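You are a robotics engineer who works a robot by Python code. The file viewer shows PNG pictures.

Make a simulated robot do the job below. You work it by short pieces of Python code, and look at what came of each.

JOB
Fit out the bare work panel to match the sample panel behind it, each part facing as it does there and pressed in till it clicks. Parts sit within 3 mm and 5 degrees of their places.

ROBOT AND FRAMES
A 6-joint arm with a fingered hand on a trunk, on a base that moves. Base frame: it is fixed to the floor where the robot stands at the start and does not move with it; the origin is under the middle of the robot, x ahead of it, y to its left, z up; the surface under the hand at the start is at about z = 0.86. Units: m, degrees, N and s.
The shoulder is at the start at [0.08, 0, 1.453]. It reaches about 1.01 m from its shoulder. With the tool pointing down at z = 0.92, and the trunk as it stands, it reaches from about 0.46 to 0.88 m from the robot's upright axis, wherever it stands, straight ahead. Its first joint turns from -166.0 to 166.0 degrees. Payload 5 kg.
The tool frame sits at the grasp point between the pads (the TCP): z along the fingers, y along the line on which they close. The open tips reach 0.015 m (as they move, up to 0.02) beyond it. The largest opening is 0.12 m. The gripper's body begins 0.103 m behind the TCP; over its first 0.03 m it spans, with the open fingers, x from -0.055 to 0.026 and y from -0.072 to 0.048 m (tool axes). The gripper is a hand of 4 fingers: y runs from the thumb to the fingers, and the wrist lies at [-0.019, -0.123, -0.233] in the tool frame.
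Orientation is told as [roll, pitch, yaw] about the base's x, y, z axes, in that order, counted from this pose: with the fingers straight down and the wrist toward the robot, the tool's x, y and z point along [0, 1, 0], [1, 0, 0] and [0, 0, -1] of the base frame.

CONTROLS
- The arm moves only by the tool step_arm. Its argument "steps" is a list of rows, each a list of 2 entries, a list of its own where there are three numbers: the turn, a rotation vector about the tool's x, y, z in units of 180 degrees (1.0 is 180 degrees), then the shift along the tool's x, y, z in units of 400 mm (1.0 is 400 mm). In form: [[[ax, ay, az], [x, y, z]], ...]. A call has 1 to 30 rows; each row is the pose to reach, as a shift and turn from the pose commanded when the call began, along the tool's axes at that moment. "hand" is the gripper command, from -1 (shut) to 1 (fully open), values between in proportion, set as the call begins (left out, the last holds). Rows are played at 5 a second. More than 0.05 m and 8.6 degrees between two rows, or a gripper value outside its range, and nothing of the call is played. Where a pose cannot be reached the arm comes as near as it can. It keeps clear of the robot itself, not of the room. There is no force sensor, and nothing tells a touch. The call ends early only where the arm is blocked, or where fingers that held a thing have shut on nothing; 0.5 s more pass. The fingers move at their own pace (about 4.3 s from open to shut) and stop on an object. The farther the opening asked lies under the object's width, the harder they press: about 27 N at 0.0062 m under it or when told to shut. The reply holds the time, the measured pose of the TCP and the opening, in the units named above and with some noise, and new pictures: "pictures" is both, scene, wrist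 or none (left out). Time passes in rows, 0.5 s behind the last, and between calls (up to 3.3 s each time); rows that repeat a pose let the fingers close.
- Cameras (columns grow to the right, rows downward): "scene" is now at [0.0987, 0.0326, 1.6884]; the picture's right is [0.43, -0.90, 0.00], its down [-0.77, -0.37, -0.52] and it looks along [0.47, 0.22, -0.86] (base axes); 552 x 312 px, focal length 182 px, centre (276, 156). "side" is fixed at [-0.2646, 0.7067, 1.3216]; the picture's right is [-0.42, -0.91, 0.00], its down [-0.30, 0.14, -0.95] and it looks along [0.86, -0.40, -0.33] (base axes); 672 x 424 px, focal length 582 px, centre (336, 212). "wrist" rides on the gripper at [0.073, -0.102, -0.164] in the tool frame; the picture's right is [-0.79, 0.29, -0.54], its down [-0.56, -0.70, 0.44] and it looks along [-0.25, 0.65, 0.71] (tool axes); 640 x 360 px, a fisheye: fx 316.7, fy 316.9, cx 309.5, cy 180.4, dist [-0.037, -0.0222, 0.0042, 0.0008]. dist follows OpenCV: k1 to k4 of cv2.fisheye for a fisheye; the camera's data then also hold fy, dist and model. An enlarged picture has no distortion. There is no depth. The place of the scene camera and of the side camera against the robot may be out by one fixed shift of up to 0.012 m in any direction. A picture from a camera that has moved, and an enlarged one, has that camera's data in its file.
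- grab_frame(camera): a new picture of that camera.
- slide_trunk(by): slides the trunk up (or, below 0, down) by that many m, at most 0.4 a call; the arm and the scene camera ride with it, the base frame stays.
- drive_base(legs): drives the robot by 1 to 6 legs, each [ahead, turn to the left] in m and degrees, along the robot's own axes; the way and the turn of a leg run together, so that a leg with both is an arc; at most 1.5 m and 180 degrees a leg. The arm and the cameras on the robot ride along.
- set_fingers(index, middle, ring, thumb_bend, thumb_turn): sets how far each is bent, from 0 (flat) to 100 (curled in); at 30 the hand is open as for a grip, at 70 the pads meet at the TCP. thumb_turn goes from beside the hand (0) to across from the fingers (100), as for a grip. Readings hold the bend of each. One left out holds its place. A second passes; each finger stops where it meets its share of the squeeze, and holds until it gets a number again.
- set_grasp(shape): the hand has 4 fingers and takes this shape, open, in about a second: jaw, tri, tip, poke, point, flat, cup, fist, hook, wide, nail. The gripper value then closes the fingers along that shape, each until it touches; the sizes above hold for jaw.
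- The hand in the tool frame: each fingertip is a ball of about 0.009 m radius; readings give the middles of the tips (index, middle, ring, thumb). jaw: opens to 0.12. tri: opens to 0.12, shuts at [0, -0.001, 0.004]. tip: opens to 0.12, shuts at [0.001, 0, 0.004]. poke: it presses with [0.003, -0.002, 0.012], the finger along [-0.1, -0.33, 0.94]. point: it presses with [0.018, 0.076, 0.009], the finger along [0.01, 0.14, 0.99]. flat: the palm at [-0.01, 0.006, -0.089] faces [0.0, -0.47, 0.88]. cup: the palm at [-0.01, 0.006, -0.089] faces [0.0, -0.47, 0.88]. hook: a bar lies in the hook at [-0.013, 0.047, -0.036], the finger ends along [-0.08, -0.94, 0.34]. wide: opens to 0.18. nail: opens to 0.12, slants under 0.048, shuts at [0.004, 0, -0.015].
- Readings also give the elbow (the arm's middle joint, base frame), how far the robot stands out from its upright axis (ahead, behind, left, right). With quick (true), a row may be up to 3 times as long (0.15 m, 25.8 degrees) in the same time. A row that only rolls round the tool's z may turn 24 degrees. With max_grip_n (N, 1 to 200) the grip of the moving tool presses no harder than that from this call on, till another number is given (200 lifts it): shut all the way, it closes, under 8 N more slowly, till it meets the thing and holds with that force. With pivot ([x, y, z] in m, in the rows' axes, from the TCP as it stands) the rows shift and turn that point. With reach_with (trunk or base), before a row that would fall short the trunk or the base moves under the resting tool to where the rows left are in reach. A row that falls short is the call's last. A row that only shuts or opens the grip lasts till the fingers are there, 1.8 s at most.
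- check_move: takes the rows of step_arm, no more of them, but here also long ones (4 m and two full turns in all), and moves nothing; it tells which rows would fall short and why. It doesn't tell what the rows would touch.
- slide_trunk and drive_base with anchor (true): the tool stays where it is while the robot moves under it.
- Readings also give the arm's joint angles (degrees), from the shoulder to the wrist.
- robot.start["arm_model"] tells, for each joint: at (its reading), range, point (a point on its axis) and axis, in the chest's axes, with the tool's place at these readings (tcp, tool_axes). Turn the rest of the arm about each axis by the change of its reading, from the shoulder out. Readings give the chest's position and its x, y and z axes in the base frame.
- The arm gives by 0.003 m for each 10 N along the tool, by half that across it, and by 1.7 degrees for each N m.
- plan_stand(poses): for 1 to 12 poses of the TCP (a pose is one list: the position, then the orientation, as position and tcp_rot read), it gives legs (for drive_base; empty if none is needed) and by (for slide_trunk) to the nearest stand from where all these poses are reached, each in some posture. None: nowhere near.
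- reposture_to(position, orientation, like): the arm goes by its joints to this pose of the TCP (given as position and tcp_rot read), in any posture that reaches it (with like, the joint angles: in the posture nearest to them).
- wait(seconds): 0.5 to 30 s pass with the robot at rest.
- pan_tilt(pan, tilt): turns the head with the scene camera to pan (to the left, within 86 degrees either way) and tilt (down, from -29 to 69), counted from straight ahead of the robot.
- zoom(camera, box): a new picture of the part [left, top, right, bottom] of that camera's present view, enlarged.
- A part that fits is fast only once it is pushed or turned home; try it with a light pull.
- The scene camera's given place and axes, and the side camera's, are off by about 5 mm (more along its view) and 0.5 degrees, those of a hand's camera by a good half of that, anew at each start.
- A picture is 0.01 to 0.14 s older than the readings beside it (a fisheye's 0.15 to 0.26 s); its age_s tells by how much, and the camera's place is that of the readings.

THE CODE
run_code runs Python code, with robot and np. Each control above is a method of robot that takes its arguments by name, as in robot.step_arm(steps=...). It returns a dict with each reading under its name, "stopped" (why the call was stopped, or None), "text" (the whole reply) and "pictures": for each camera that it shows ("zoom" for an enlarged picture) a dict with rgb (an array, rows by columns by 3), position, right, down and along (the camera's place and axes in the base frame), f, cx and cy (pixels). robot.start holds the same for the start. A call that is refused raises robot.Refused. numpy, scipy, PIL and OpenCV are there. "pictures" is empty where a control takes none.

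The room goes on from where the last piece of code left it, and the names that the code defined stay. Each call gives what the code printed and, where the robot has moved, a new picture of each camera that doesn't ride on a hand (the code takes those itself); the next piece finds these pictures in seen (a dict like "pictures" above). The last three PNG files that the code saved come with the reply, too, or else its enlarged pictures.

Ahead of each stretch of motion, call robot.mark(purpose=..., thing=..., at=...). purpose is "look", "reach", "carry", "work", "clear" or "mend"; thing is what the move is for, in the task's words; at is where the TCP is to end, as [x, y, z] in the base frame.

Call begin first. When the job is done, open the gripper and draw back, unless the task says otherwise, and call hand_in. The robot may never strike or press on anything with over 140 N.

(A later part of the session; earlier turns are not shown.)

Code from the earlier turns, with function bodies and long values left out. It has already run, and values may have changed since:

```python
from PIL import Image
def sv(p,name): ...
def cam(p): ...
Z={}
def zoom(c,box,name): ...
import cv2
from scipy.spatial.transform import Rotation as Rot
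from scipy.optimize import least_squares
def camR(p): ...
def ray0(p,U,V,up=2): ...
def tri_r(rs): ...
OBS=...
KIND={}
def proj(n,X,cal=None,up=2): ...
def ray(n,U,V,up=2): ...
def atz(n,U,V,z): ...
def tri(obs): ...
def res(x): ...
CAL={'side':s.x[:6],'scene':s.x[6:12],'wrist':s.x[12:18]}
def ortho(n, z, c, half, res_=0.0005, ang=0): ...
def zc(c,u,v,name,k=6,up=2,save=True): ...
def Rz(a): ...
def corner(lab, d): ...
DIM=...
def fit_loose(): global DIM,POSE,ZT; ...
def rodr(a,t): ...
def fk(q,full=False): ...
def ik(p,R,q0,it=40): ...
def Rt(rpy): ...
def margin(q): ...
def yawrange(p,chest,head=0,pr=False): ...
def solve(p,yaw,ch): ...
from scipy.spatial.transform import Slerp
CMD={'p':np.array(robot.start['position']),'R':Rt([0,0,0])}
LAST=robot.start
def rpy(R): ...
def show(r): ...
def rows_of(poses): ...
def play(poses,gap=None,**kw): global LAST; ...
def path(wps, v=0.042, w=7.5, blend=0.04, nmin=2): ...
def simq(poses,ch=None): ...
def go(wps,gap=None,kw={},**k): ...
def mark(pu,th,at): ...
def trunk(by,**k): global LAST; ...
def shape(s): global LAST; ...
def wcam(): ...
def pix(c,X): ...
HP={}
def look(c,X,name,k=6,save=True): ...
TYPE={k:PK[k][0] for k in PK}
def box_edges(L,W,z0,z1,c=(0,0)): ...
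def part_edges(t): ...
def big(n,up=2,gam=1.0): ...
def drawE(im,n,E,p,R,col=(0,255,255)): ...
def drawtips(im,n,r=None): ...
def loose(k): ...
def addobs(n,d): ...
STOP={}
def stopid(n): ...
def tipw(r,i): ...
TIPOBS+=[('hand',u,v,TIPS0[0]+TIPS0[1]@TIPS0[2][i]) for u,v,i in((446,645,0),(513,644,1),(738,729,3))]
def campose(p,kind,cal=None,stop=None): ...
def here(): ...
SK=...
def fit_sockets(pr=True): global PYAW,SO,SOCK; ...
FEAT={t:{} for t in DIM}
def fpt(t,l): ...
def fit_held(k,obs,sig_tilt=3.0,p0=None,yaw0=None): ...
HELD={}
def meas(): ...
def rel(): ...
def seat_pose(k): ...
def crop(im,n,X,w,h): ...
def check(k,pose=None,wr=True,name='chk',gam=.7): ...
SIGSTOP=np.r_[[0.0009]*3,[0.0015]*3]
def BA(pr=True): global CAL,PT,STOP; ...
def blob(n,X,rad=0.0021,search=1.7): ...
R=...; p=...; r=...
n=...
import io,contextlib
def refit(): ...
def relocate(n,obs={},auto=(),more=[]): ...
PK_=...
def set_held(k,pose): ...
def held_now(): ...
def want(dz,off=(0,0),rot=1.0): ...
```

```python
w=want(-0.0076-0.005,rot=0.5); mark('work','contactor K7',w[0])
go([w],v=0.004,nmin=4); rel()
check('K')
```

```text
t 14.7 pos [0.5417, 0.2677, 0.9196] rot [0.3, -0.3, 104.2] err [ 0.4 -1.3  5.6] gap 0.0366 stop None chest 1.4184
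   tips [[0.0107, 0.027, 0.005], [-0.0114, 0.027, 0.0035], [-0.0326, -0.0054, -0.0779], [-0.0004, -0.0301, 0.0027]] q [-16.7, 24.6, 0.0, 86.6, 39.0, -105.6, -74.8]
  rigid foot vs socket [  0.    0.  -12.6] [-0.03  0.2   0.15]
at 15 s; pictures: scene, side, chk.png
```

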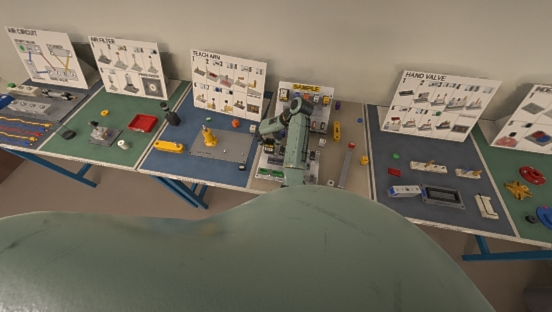

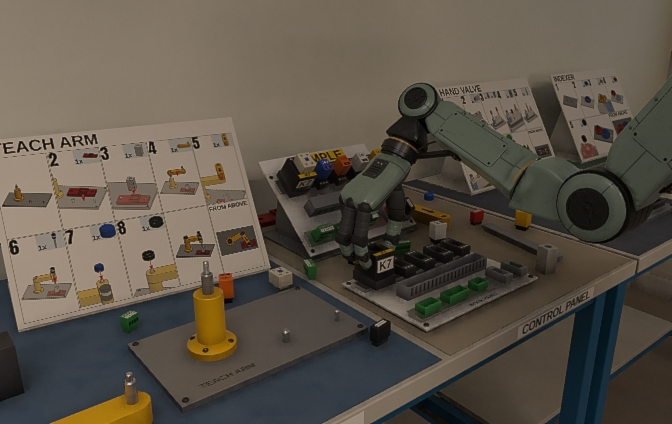

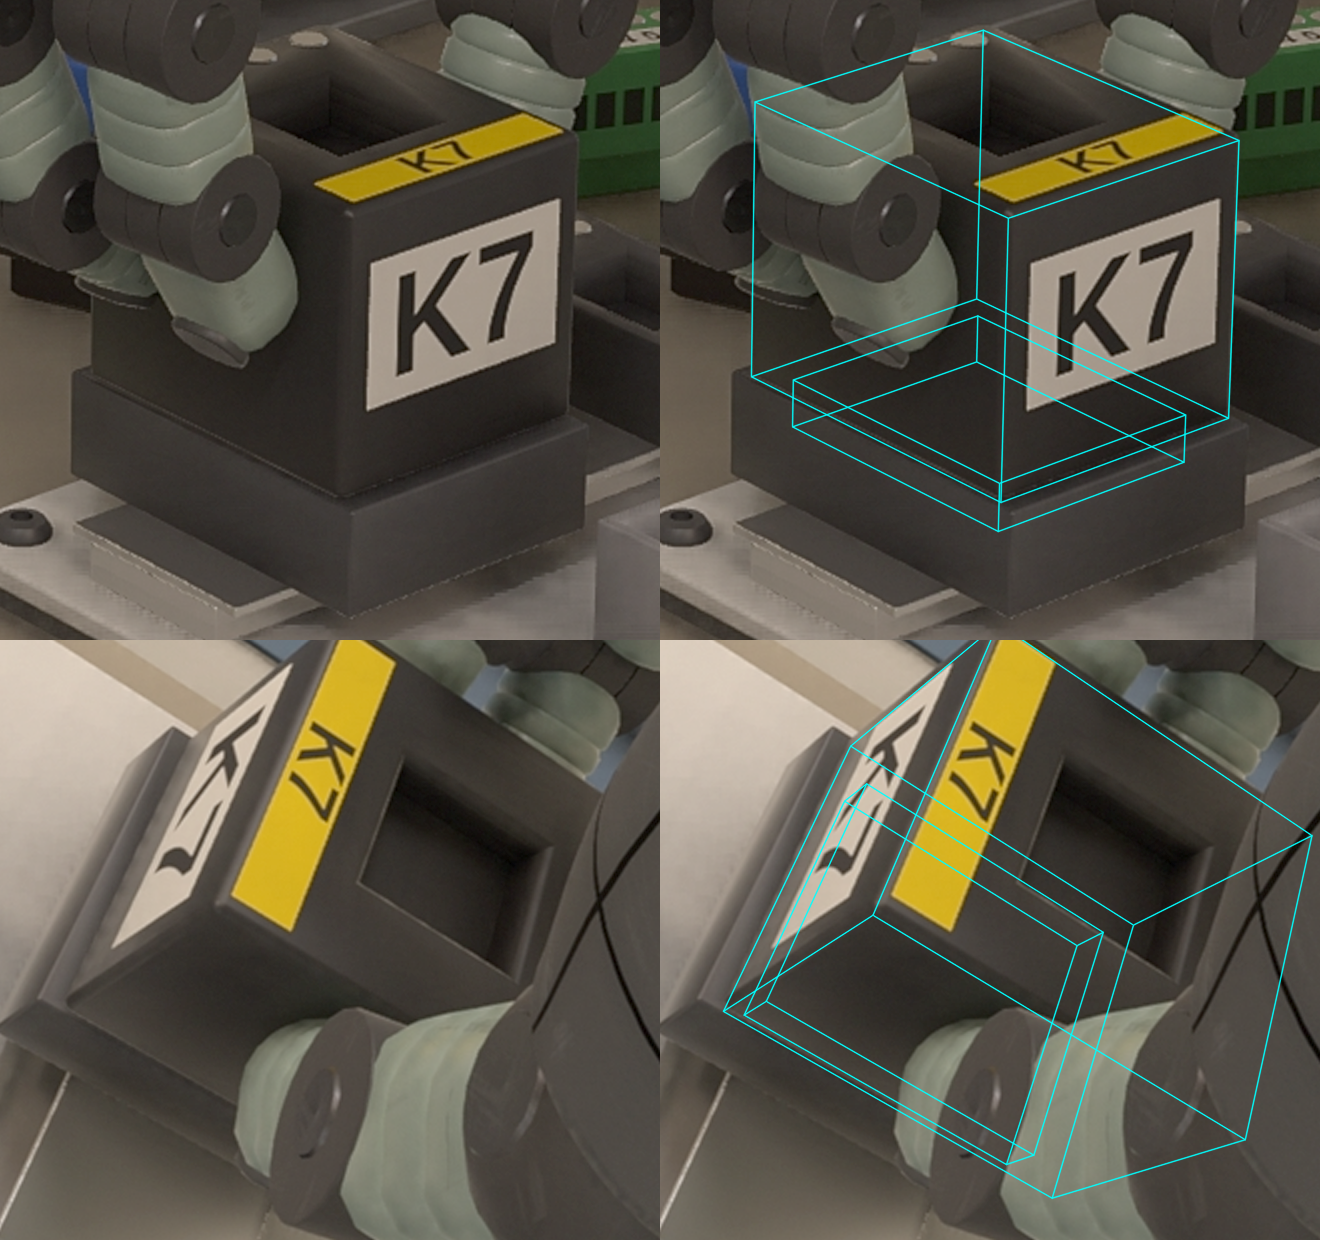

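```python
def shift(n1,n2,X,hw=22):
    u,v=(proj(n1,X,up=1)[0]).astype(int); a=Z[n1]['rgb'].astype('f4'); b=Z[n2]['rgb'].astype('f4')
    du=Z[n2]['cx']-Z[n1]['cx']; dv=Z[n2]['cy']-Z[n1]['cy']; u2,v2=int(round(u+du)),int(round(v+dv)); m=14
    T=cv2.resize(a[v-hw:v+hw,u-hw:u+hw],None,fx=4,fy=4,interpolation=cv2.INTER_CUBIC); S=cv2.resize(b[v2-hw-m:v2+hw+m,u2-hw-m:u2+hw+m],None,fx=4,fy=4,interpolation=cv2.INTER_CUBIC)
    r=cv2.matchTemplate(S,T,cv2.TM_CCOEFF_NORMED); _,mx,_,l=cv2.minMaxLoc(r); d=np.array(l)/4-m+[u2-u-du,v2-v-dv]
    s=np.linalg.norm(proj(n1,X+[0,0,.001],up=1)[0]-proj(n1,X,up=1)[0]); print('  moved right %.2f up %.2f mm (match %.2f)'%(d[0]/s,-d[1]/s,mx))
def pull(k,n1,Xl,dz=0.002,hw=22,wr=True):
    p,R=held_now(); up=seat_pose(k)[0][2]+dz-p[2]; t=CMD['p']+[0,0,up]
    mark('work',NAME[k],t); go([(t,rpy(CMD['R']))],v=0.005,nmin=2)
    n2=check(k,wr=wr); sp=seat_pose(k); shift(n1+'s',n2+'s',sp[0]+sp[1]@np.array(Xl),hw); return n2
NAME={'K':'contactor K7','aux':'auxiliary block','g4':'4-pole plug','g6':'6-pole plug','g8':'8-pole plug','red':'red fuse','black':'black fuse','cover':'duct cover',**{c:c+' relay' for c in('blue','orange','white','yellow')}}
pull('K','c3',[-.027,0,.032],hw=35)
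```

```text
t 15.6 pos [0.5418, 0.2679, 0.9193] rot [0.5, -0.3, 104.2] err [ 0.5 -1.1 -1.8] gap 0.0362 stop None chest 1.4172
   tips [[0.0107, 0.027, 0.005], [-0.0114, 0.027, 0.0035], [-0.0326, -0.0054, -0.0779], [-0.0007, -0.0302, 0.0049]] q [-16.7, 24.6, 0.0, 86.9, 38.9, -105.9, -74.4]
  moved right 0.00 up -0.00 mm (match 1.00)
at 16 s; pictures: scene, side, chk.png
```

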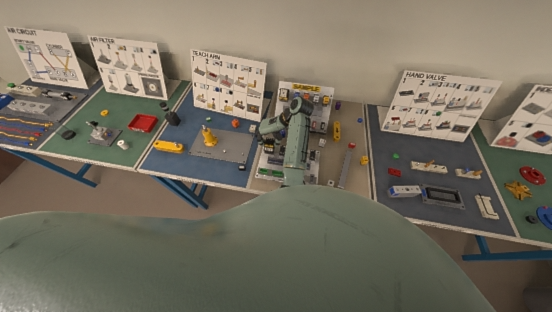

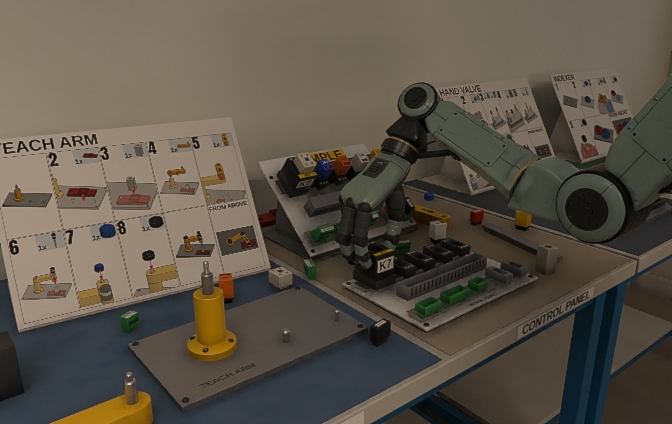

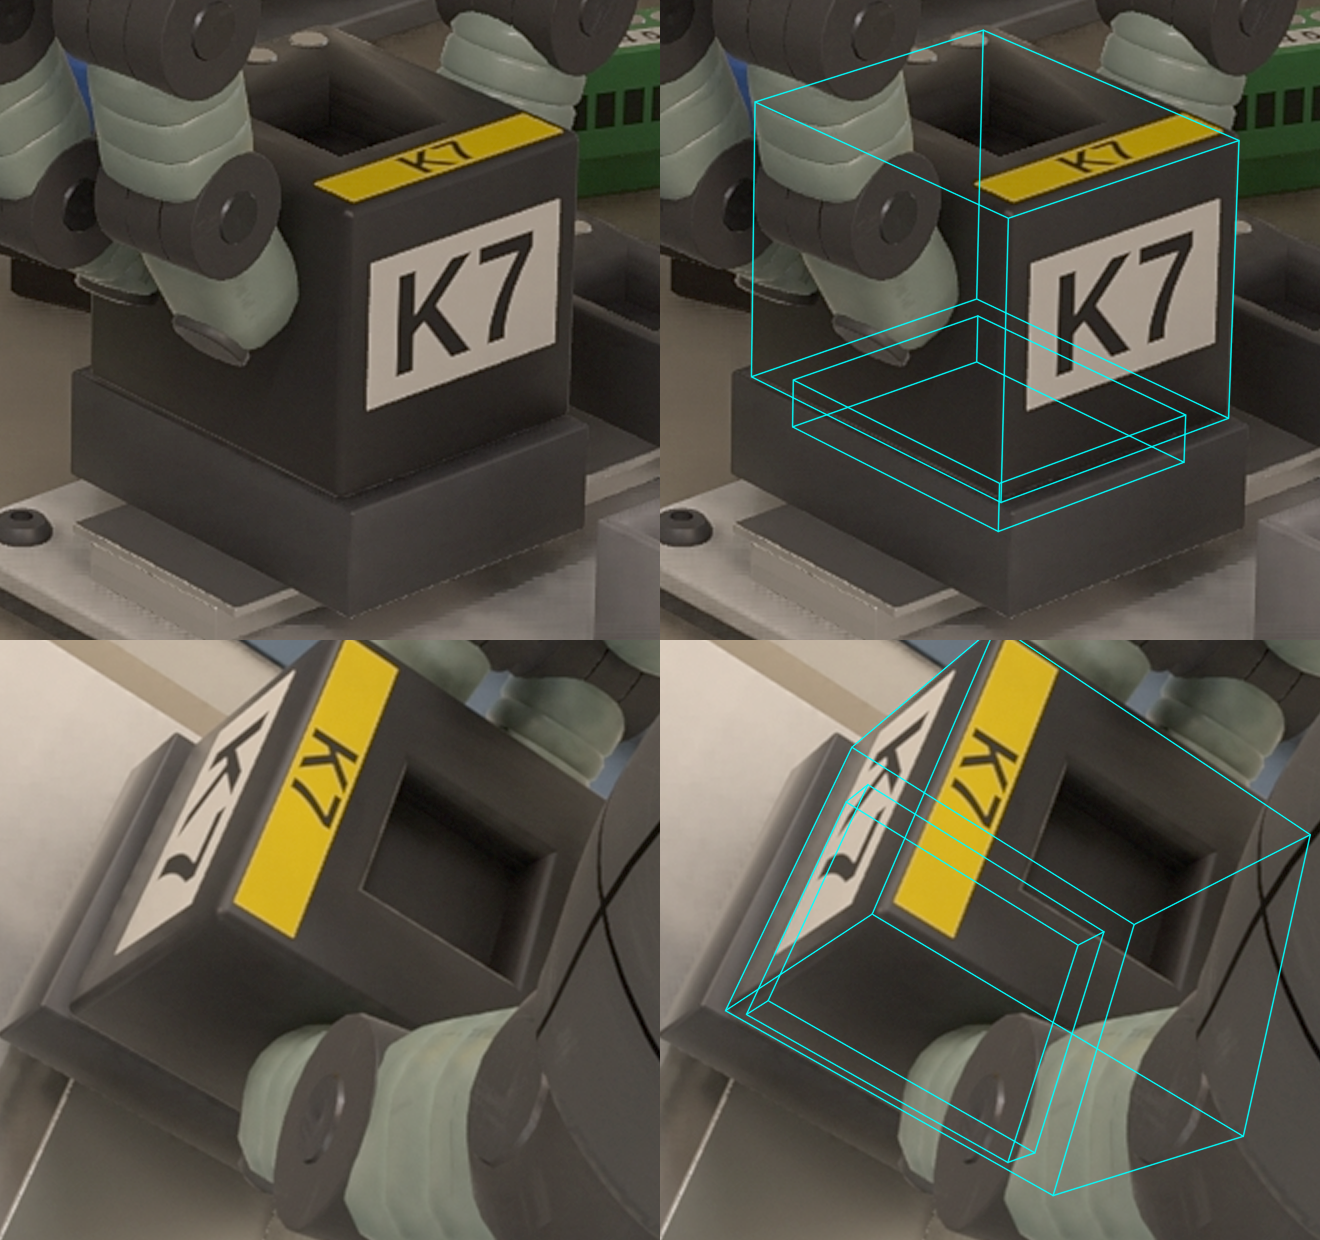

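```python
def release_go(gap,wps,thing,nxt,**k):
    mark('clear',NAME[thing],wps[0][0]); play(here(),gap=gap)
    mark('reach',NAME[nxt],wps[-1][0]); return go(wps,**k)
def up(z): return np.r_[CMD['p'][:2],z],rpy(CMD['R'])
def viewloose(k,tag,side=True):
    X=loose(k)[0]+[0,0,.02]; ims=[]
    for c,kk in(('wrist',3),('side',6))[:1+side]:
        n=tag+c[0]; look(c,X,n,k=kk,save=False); im=big(n,gam=.8); drawE(im,n,part_edges(TYPE[k]),*loose(k)); drawtips(im,n); ims.append(crop(im,n,X,660,800))
    Image.fromarray(np.hstack(ims)).save('v.png')
a=POSE['aux']; print(a,DIM['aux'])
ya=a[2]+90
release_go(0.056,[up(0.958),([a[0],a[1],0.958],ya),([a[0],a[1],0.915],ya)],'K','aux',blend=0.02)
viewloose('aux','D'); n=check('K',wr=False); shift('c3s',n+'s',seat_pose('K')[0]+seat_pose('K')[1]@[-.027,0,.032],35)
```

```text
[ 0.6228  0.4094 14.2274] [0.0334 0.0275 0.0276 0.0221 0.0179 0.0065]
t 17.1 pos [0.5414, 0.2681, 0.9212] rot [0.5, -0.4, 104.3] err [ 0.1 -0.9  0.1] gap 0.0563 stop None chest 1.4174
   tips [[0.0108, 0.037, 0.0045], [-0.0115, 0.0373, 0.0043], [-0.0321, -0.0075, -0.0665], [-0.0005, -0.0389, 0.0035]] q [-16.7, 24.6, 0.0, 86.9, 39.0, -106.0, -74.4]
t 19.2 pos [0.6239, 0.4078, 0.9137] rot [0.0, 0.2, 104.4] err [ 1.1 -1.6 -1.3] gap 0.0563 stop None chest 1.4174
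   tips [[0.0108, 0.037, 0.0045], [-0.0115, 0.0373, 0.0043], [-0.0329, -0.0084, -0.0664], [-0.0005, -0.0389, 0.0035]] q [-26.5, 46.0, 0.0, 48.0, 36.0, -86.0, -77.9]
  moved right 0.00 up -0.00 mm (match 1.00)
at 19 s; pictures: scene, side, v.png, chk.png
```

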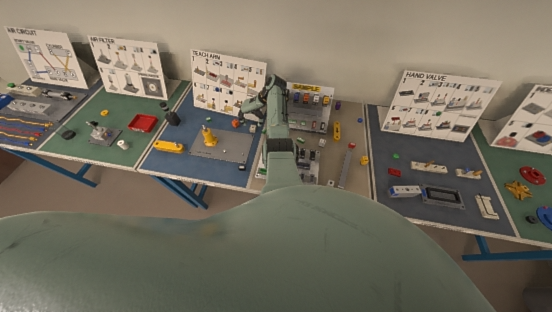

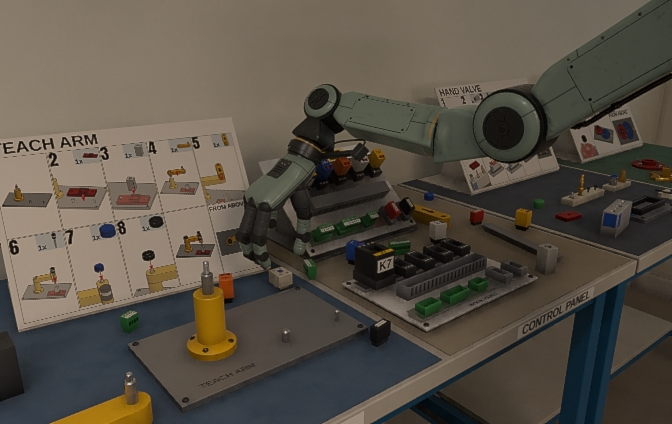

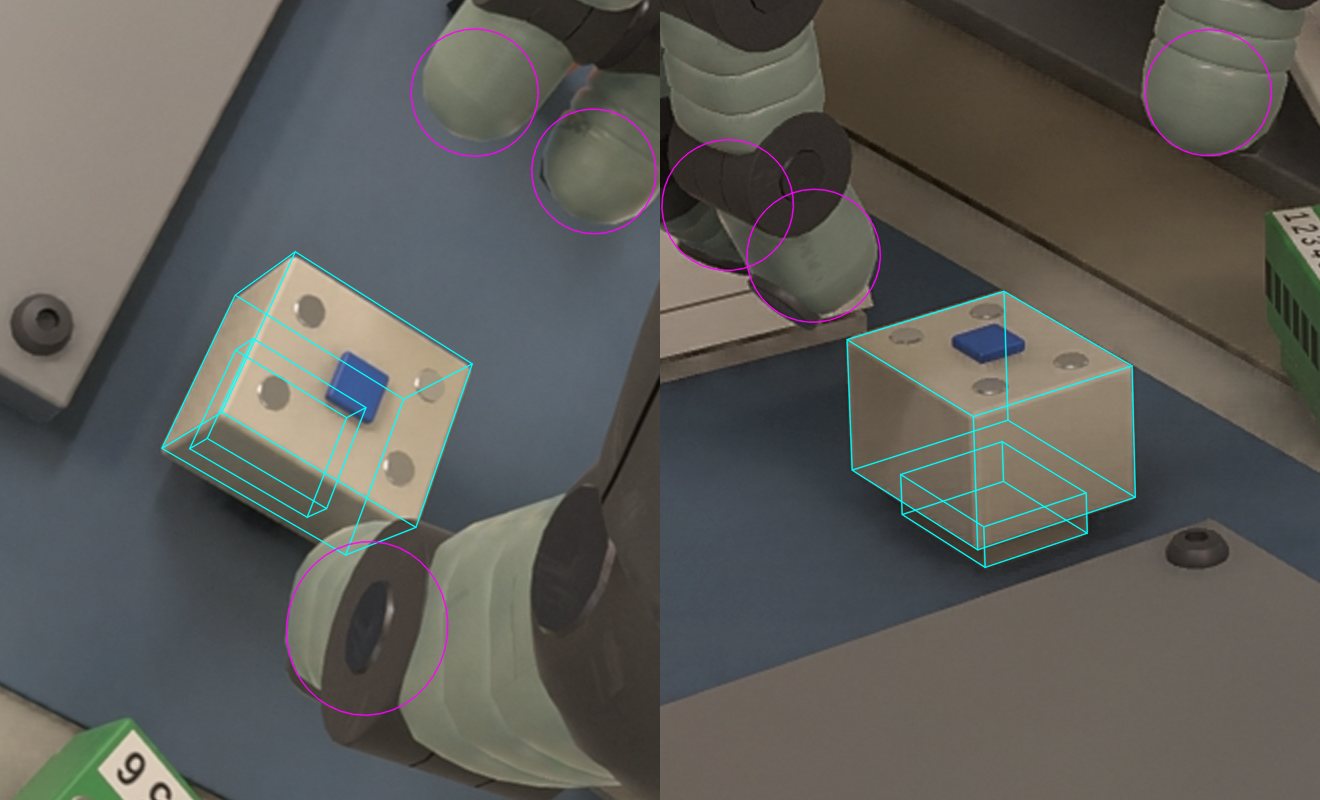

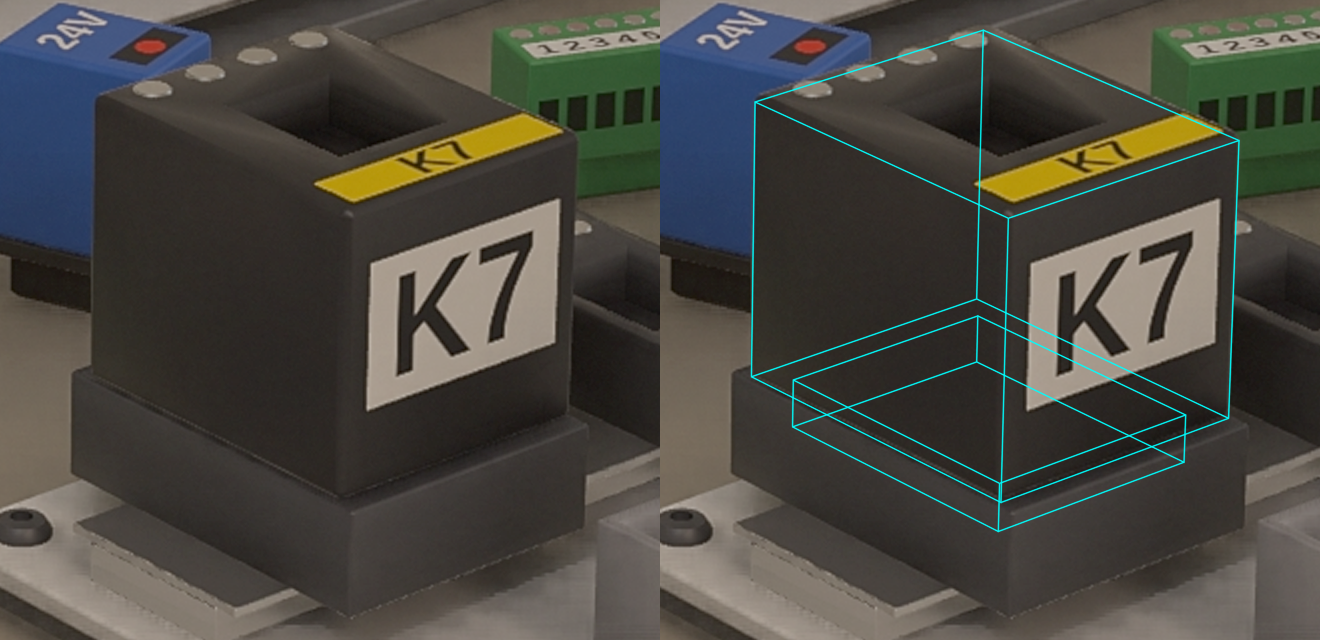

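```python
def feat(k,name,obs):
    X,e=tri(obs); p,R=loose(k); FEAT[TYPE[k]][name]=R.T@(X-p); print(name,np.round(FEAT[TYPE[k]][name]*1000,2),np.round(np.array(e)*1000,2))
for nm,a,b in(('dBL',(738,309),(347,424)),('dBR',(818,284),(404,444)),('dFL',(820,359),(305,491)),('dFR',(903,334),(365,511))): feat('aux',nm,[('p2',*a),('r2',*b)])
SOCK['aux']=SOCK['K']+[0,0,DIM['K'][2]-DIM['K'][5]+0.0006]; print(SOCK['aux'])
BIAS=np.array([0.0004,-0.0010,-0.0003])
def grasp_p(k,yaw,z,yc=-0.001): return np.r_[POSE[k][:2],z]-BIAS-Rt([0,0,yaw])@[0,yc,0]
g=grasp_p('aux',ya,0.8765); mark('reach',NAME['aux'],g)
go([(g,ya)],gap=0.043,v=0.018)
play(here(),gap=0)
def hover_p(k,yaw,zg,dz,yc=-0.0015): return np.r_[SOCK[k][:2],SOCK[k][2]+zg-ZT+dz]-BIAS-Rt([0,0,yaw])@[0,yc,0]
def viewheld(k,tag,kw=3):
    X=SOCK[k]+[0,0,.015]
    look('wrist',X,tag+'w',k=kw,save=False); look('side',X,tag+'s',save=False)
    for n in(tag+'w',tag+'s'): Image.fromarray(big(n,gam=.75)).save(n+'.png')
if 0.015<LAST['finger_gap']<0.03:
    h=hover_p('aux',PYAW+90,0.8765,0.006); mark('carry',NAME['aux'],h)
    go([up(0.955),(h+[.02,.035,.008],PYAW+90),(h,PYAW+90)],blend=0.04)
    viewheld('aux','E')
```

```text
dBL [11.15  7.15 28.28] [0.01 0.01]
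dBR [11.04 -6.85 28.32] [0.08 0.08]
dFL [-10.94   7.43  28.42] [0.01 0.01]
dFR [-11.16  -6.77  28.36] [0.02 0.02]
[0.5425 0.2667 0.9295]
t 20.4 pos [0.6235, 0.4111, 0.8773] rot [0.0, 0.2, 104.4] err [ 1.3 -0.2  0.5] gap 0.0421 stop None chest 1.4174
   tips [[0.0105, 0.0298, 0.0052], [-0.012, 0.0299, 0.0051], [-0.0329, -0.0084, -0.0664], [0.0008, -0.0308, 0.0026]] q [-26.6, 47.3, 0.0, 39.0, 36.6, -79.7, -82.4]
t 22.1 pos [0.6235, 0.411, 0.8771] rot [0.0, 0.3, 104.4] err [ 1.3 -0.3  0.3] gap 0.0237 stop None chest 1.4174
   tips [[0.0105, 0.0196, 0.0034], [-0.0104, 0.0198, 0.0038], [-0.0328, -0.0081, -0.0718], [-0.0003, -0.0212, 0.0029]] q [-26.6, 47.2, 0.0, 39.1, 36.6, -79.7, -82.4]
t 24.3 pos [0.5419, 0.2695, 0.9593] rot [-0.1, 0.2, 104.4] err [ 0.2  0.4 -0.2] gap 0.0236 stop None chest 1.4174
   tips [[0.0105, 0.0196, 0.0034], [-0.0104, 0.0198, 0.0038], [-0.0325, -0.0059, -0.078], [-0.0003, -0.0212, 0.0029]] q [-16.8, 26.1, 0.0, 91.5, 39.7, -110.3, -70.9]
at 24 s; pictures: scene, side, Ew.png, Es.png
```

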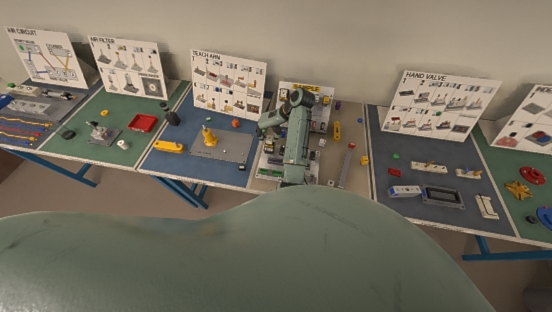

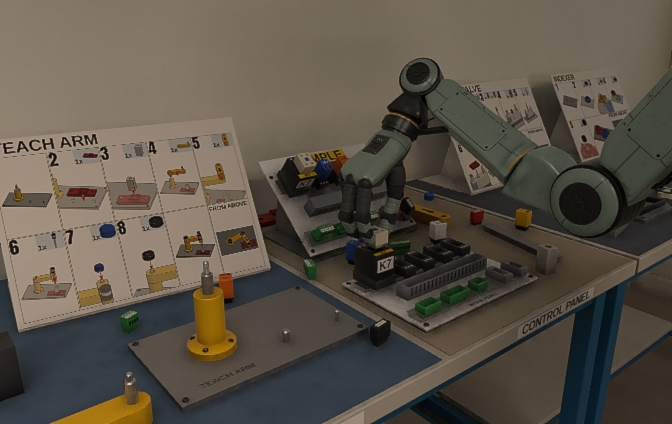

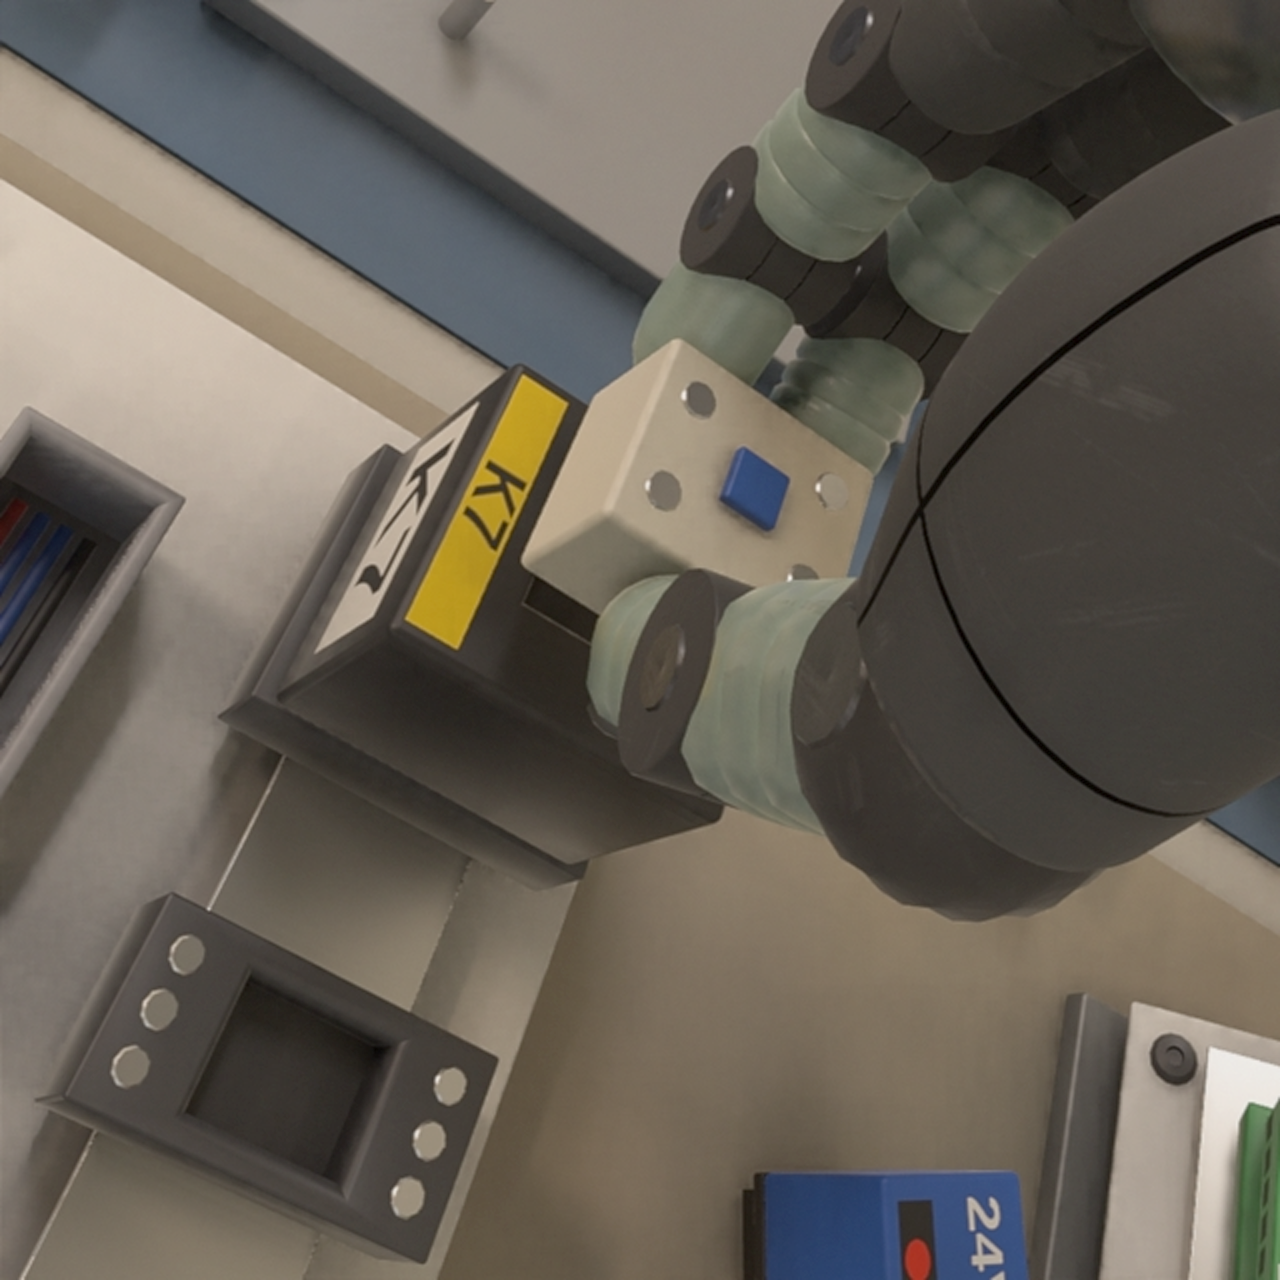

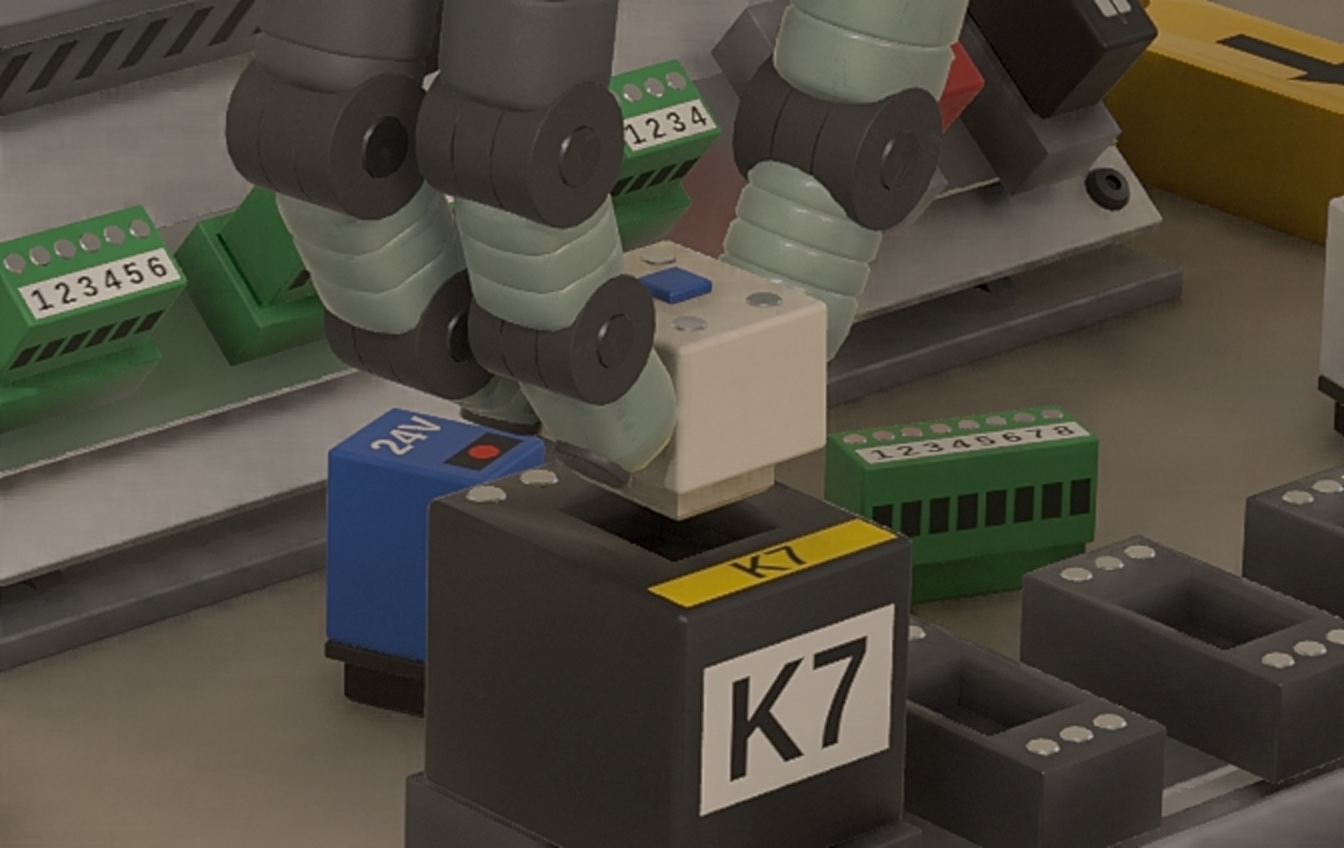

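```python
relocate('Ew',{'_coverFL':(25,405),'_coverBL':(186,499),'_KFL':(387,444),'_KFR':(254,695),'blue':(917,1260)},auto=('s1b','s1f'))
kp=fit_held('K',[('Ew','kyFL',522,375),('Ew','kyBL',568,403),('Ew','kyBR',458,649),('Ew','kyFR',405,619),('Es','kyFL',686,607),('Es','kyBL',648,590),('Es','kyBR',858,519),('Es','kyFR',897,536),('Es','k1',486,494),('Es','k2',538,477),('Ew','bFR',276,696),('Ew','bBR',570,866)],sig_tilt=0.1)
ap=fit_held('aux',[('Ew','dFL',699,399),('Ew','dFR',663,490),('Ew','dBL',831,490),('Es','dFL',688,324),('Es','dFR',763,299),('Es','dBR',659,258),('Es','bFL',679,493),('Es','bFR',827,442),('Es','fFL',679,521),('Es','fFR',774,486),('Ew','bFR',520,564)])
```

```text
reloc Ew ['_coverFL', '_coverBL', '_KFL', '_KFR', 'blue', 's1b', 's1f'] [-0.69 -0.17  0.39] [ 1.4  1.2 -0.7 -0.5 -0.9 -1.1 -2.2  0.3 -0.1  0.4  0.4 -0.4  0.4  0.1]
K foot vs socket (back,left,up) mm [ 0.16  0.4  -6.89] rot [-0.08  0.09  0.12] sd [0.14 0.17 0.11 0.15 0.13 0.21]
   res [ 0  0 -1  0 -2  0 -2  1 -1 -1 -4  0 -3  1  0 -1  0 -1  1 -1  0  3  1 -5]
aux foot vs socket (back,left,up) mm [-1.97  1.21  7.65] rot [-1.1   1.07 -0.49] sd [0.18 0.22 0.12 0.44 0.4  0.46]
   res [-1 -1 -2 -1 -1  2 -2 -1  0  0 -3  0  1  0 -1  2  0 -5 -1 -2 -3  1]
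at 24 s; pictures: none, as the robot has not moved
```

```python
def insert(k,pose,over=0.005,rot=0.7,off=(0,0),pre=0.002):
    set_held(k,pose); fh=DIM[TYPE[k]][5]
    a=want(pre,off,rot); b=want(-fh-over,off,rot); R=Rt(a[1]); p0,R0_=CMD['p'],CMD['R']
    sl=Slerp([0,1],Rot.from_matrix([R0_,R])); ps=[]
    for f,fz in((0.55,0.25),(1,0.6),(1,1)): ps.append((np.r_[p0[:2]+(a[0]-p0)[:2]*f,p0[2]+(a[0]-p0)[2]*fz],sl(f).as_matrix()))
    n=int(np.ceil((a[0][2]-b[0][2])/0.003))
    ps+=[(a[0]+(b[0]-a[0])*(i+1)/n,R) for i in range(n)]
    mark('work',NAME[k],b[0]); play(ps); return check(k)
n1=insert('aux',ap,off=(0.00015,0.0003))
```

```text
t 26.1 pos [0.5434, 0.2685, 0.9479] rot [-0.8, -1.0, 105.0] err [-0.4  0.1  7.5] gap 0.0238 stop None chest 1.4182
   tips [[0.0105, 0.0196, 0.0034], [-0.0104, 0.0198, 0.0038], [-0.0325, -0.0059, -0.078], [0.0008, -0.0207, 0.003]] q [-16.3, 25.5, 0.0, 89.7, 40.2, -108.1, -73.5]
at 26 s; pictures: scene, side, chk.png
```

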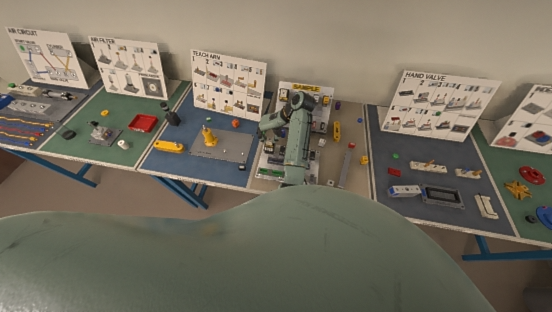

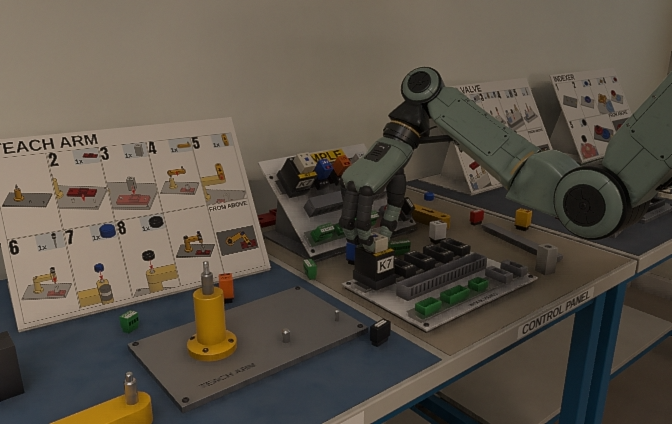

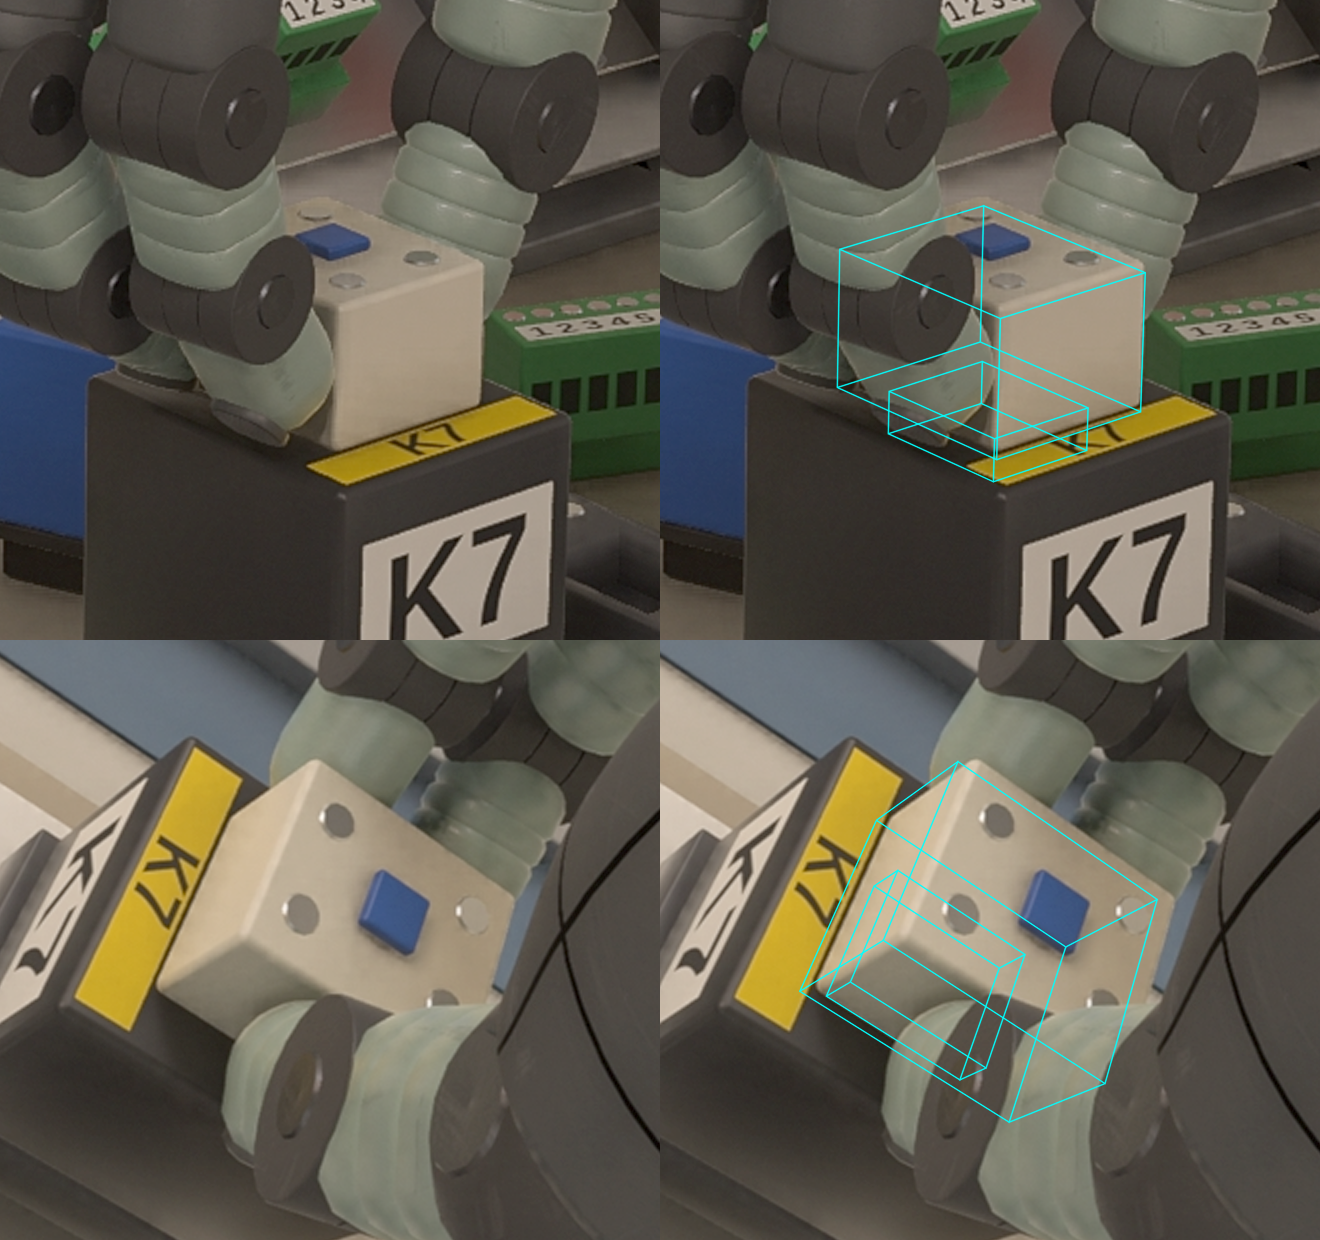

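```python
def cropo(n,X,w,h):
    u,v=proj(n,X)[0]; H,W=np.array(Z[n]['rgb'].shape[:2])*2; return np.array([int(np.clip(u-w/2,0,W-w)),int(np.clip(v-h/2,0,H-h))])
def fromchk(k,n,u,v):
    X=SOCK[k]+[0,0,.012]
    if v<640: return (n+'s',*(cropo(n+'s',X,660,640)+[u,v]))
    key=stopid(n+'w'); sv_=STOP.pop(key,None); o=cropo(n+'w',X,660,600)
    if sv_ is not None: STOP[key]=sv_
    return (n+'w',*(o+[u,v-640]))
def chkobs(k,n,L):
    out=[]
    for l,u,v in L: m,a,b=fromchk(k,n,u,v); out.append((m,l,a,b))
    return out
for l in('kyFL','kyBL','kyBR','kyFR'): PT['S'+l]=kp[0]+kp[1]@FEAT['K'][l]
relocate(n1+'w',more=chkobs('aux',n1,[('SkyFL',194,748),('SkyBL',243,777),('SkyBR',129,1031),('SkyFR',74,999)]))
ap2=fit_held('aux',chkobs('aux',n1,[('dFL',337,821),('dFR',301,914),('dBL',473,915),('dFL',346,281),('dFR',421,258),('dBR',316,214),('bFL',334,449),('bFR',481,401),('bFR',156,986)]))
zc('side',303,172,'sa',k=12,save=False); Image.fromarray(big('sa',gam=.7)).save('sa.png')
look('side',SOCK['aux'],'sb',k=12,save=False); Image.fromarray(big('sb',gam=.7)).save('sb.png')
```

```text
reloc c6w ['SkyFL', 'SkyBL', 'SkyBR', 'SkyFR'] [-1.21 -0.07  1.04] [ 0.9 -0.5 -1.4  2.2  0.3 -0.3 -0.2 -0.6]
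aux foot vs socket (back,left,up) mm [ 0.02  0.08 -5.15] rot [ 0.37  0.11 -0.25] sd [0.23 0.26 0.12 0.54 0.46 0.41]
   res [ 2 -1  0 -1  0  1 -1 -1  1  0 -1  0  1  0 -1  2 -2  3]
at 26 s; pictures: sa.png, sb.png
```

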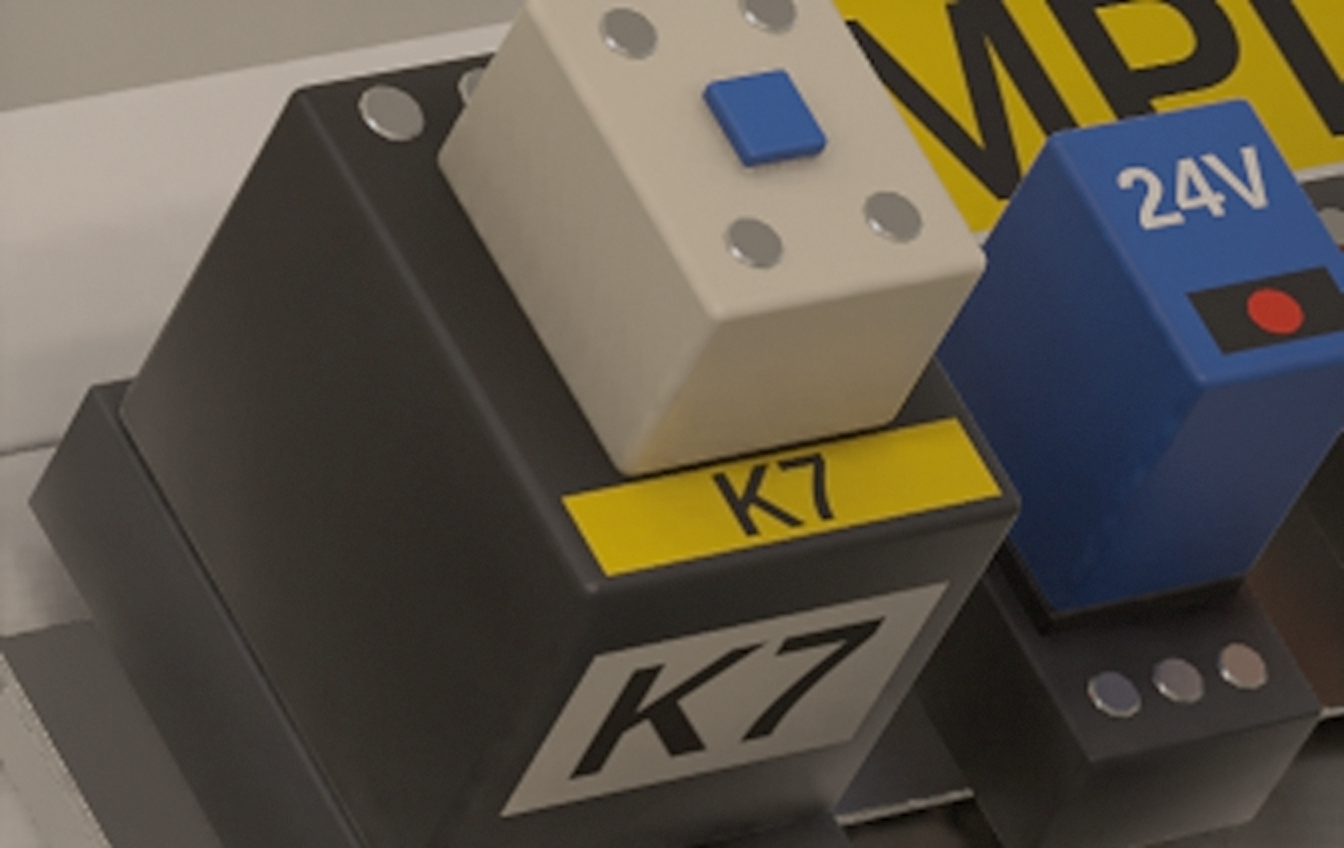

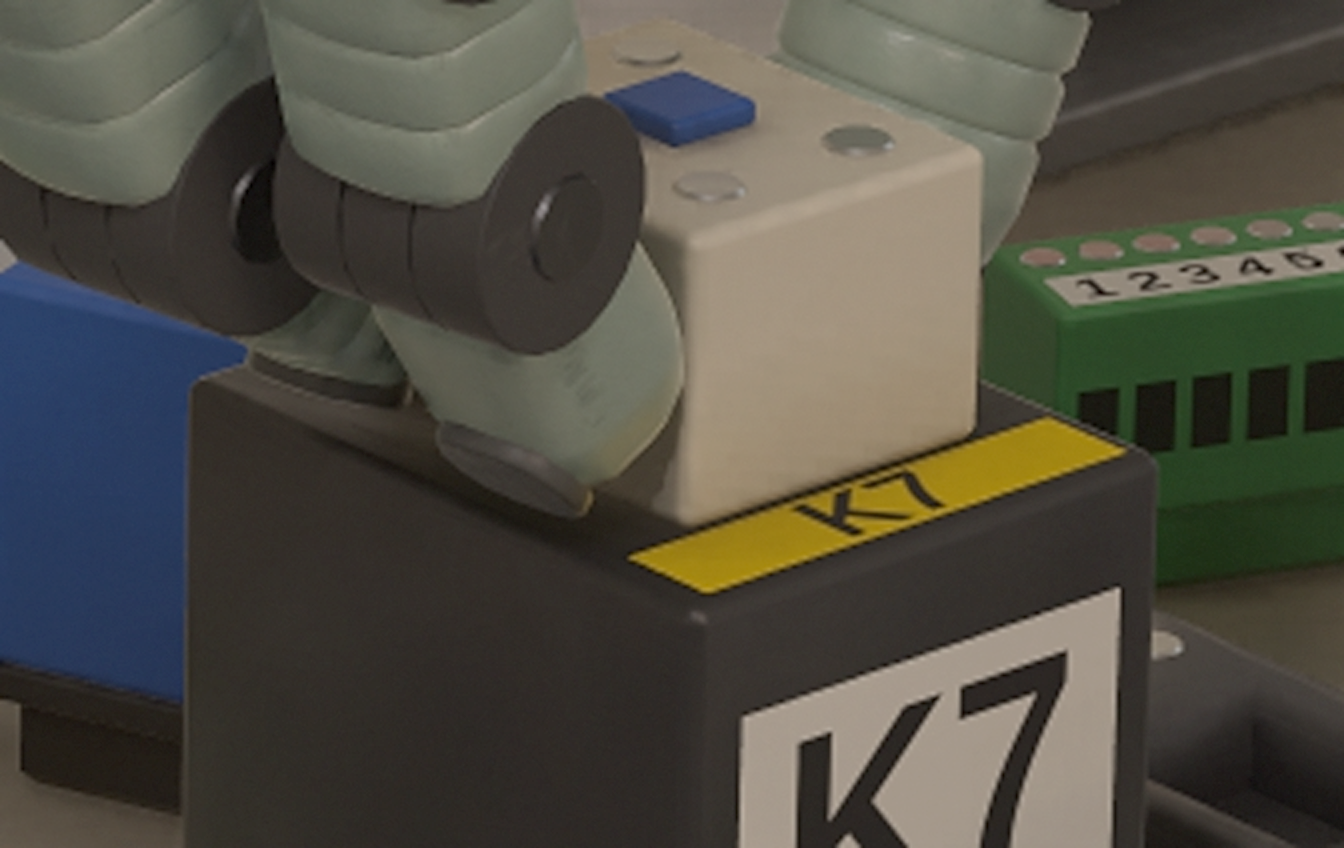

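```python
SOCK['aux'][2]+=0.0013
n2=pull('aux',n1,[-.008,-.004,.028],dz=0.0028,hw=16)
```

```text
t 27.1 pos [0.5422, 0.2674, 0.9472] rot [-0.7, -0.8, 105.0] err [-1.6 -1.  -2.3] gap 0.0233 stop None chest 1.4186
   tips [[0.0105, 0.0196, 0.0034], [-0.0104, 0.0198, 0.0038], [-0.0325, -0.0059, -0.078], [0.0008, -0.0207, 0.003]] q [-16.3, 25.5, 0.0, 90.0, 40.3, -108.6, -73.2]
  moved right -0.03 up 0.03 mm (match 0.97)
at 27 s; pictures: scene, side, chk.png
```

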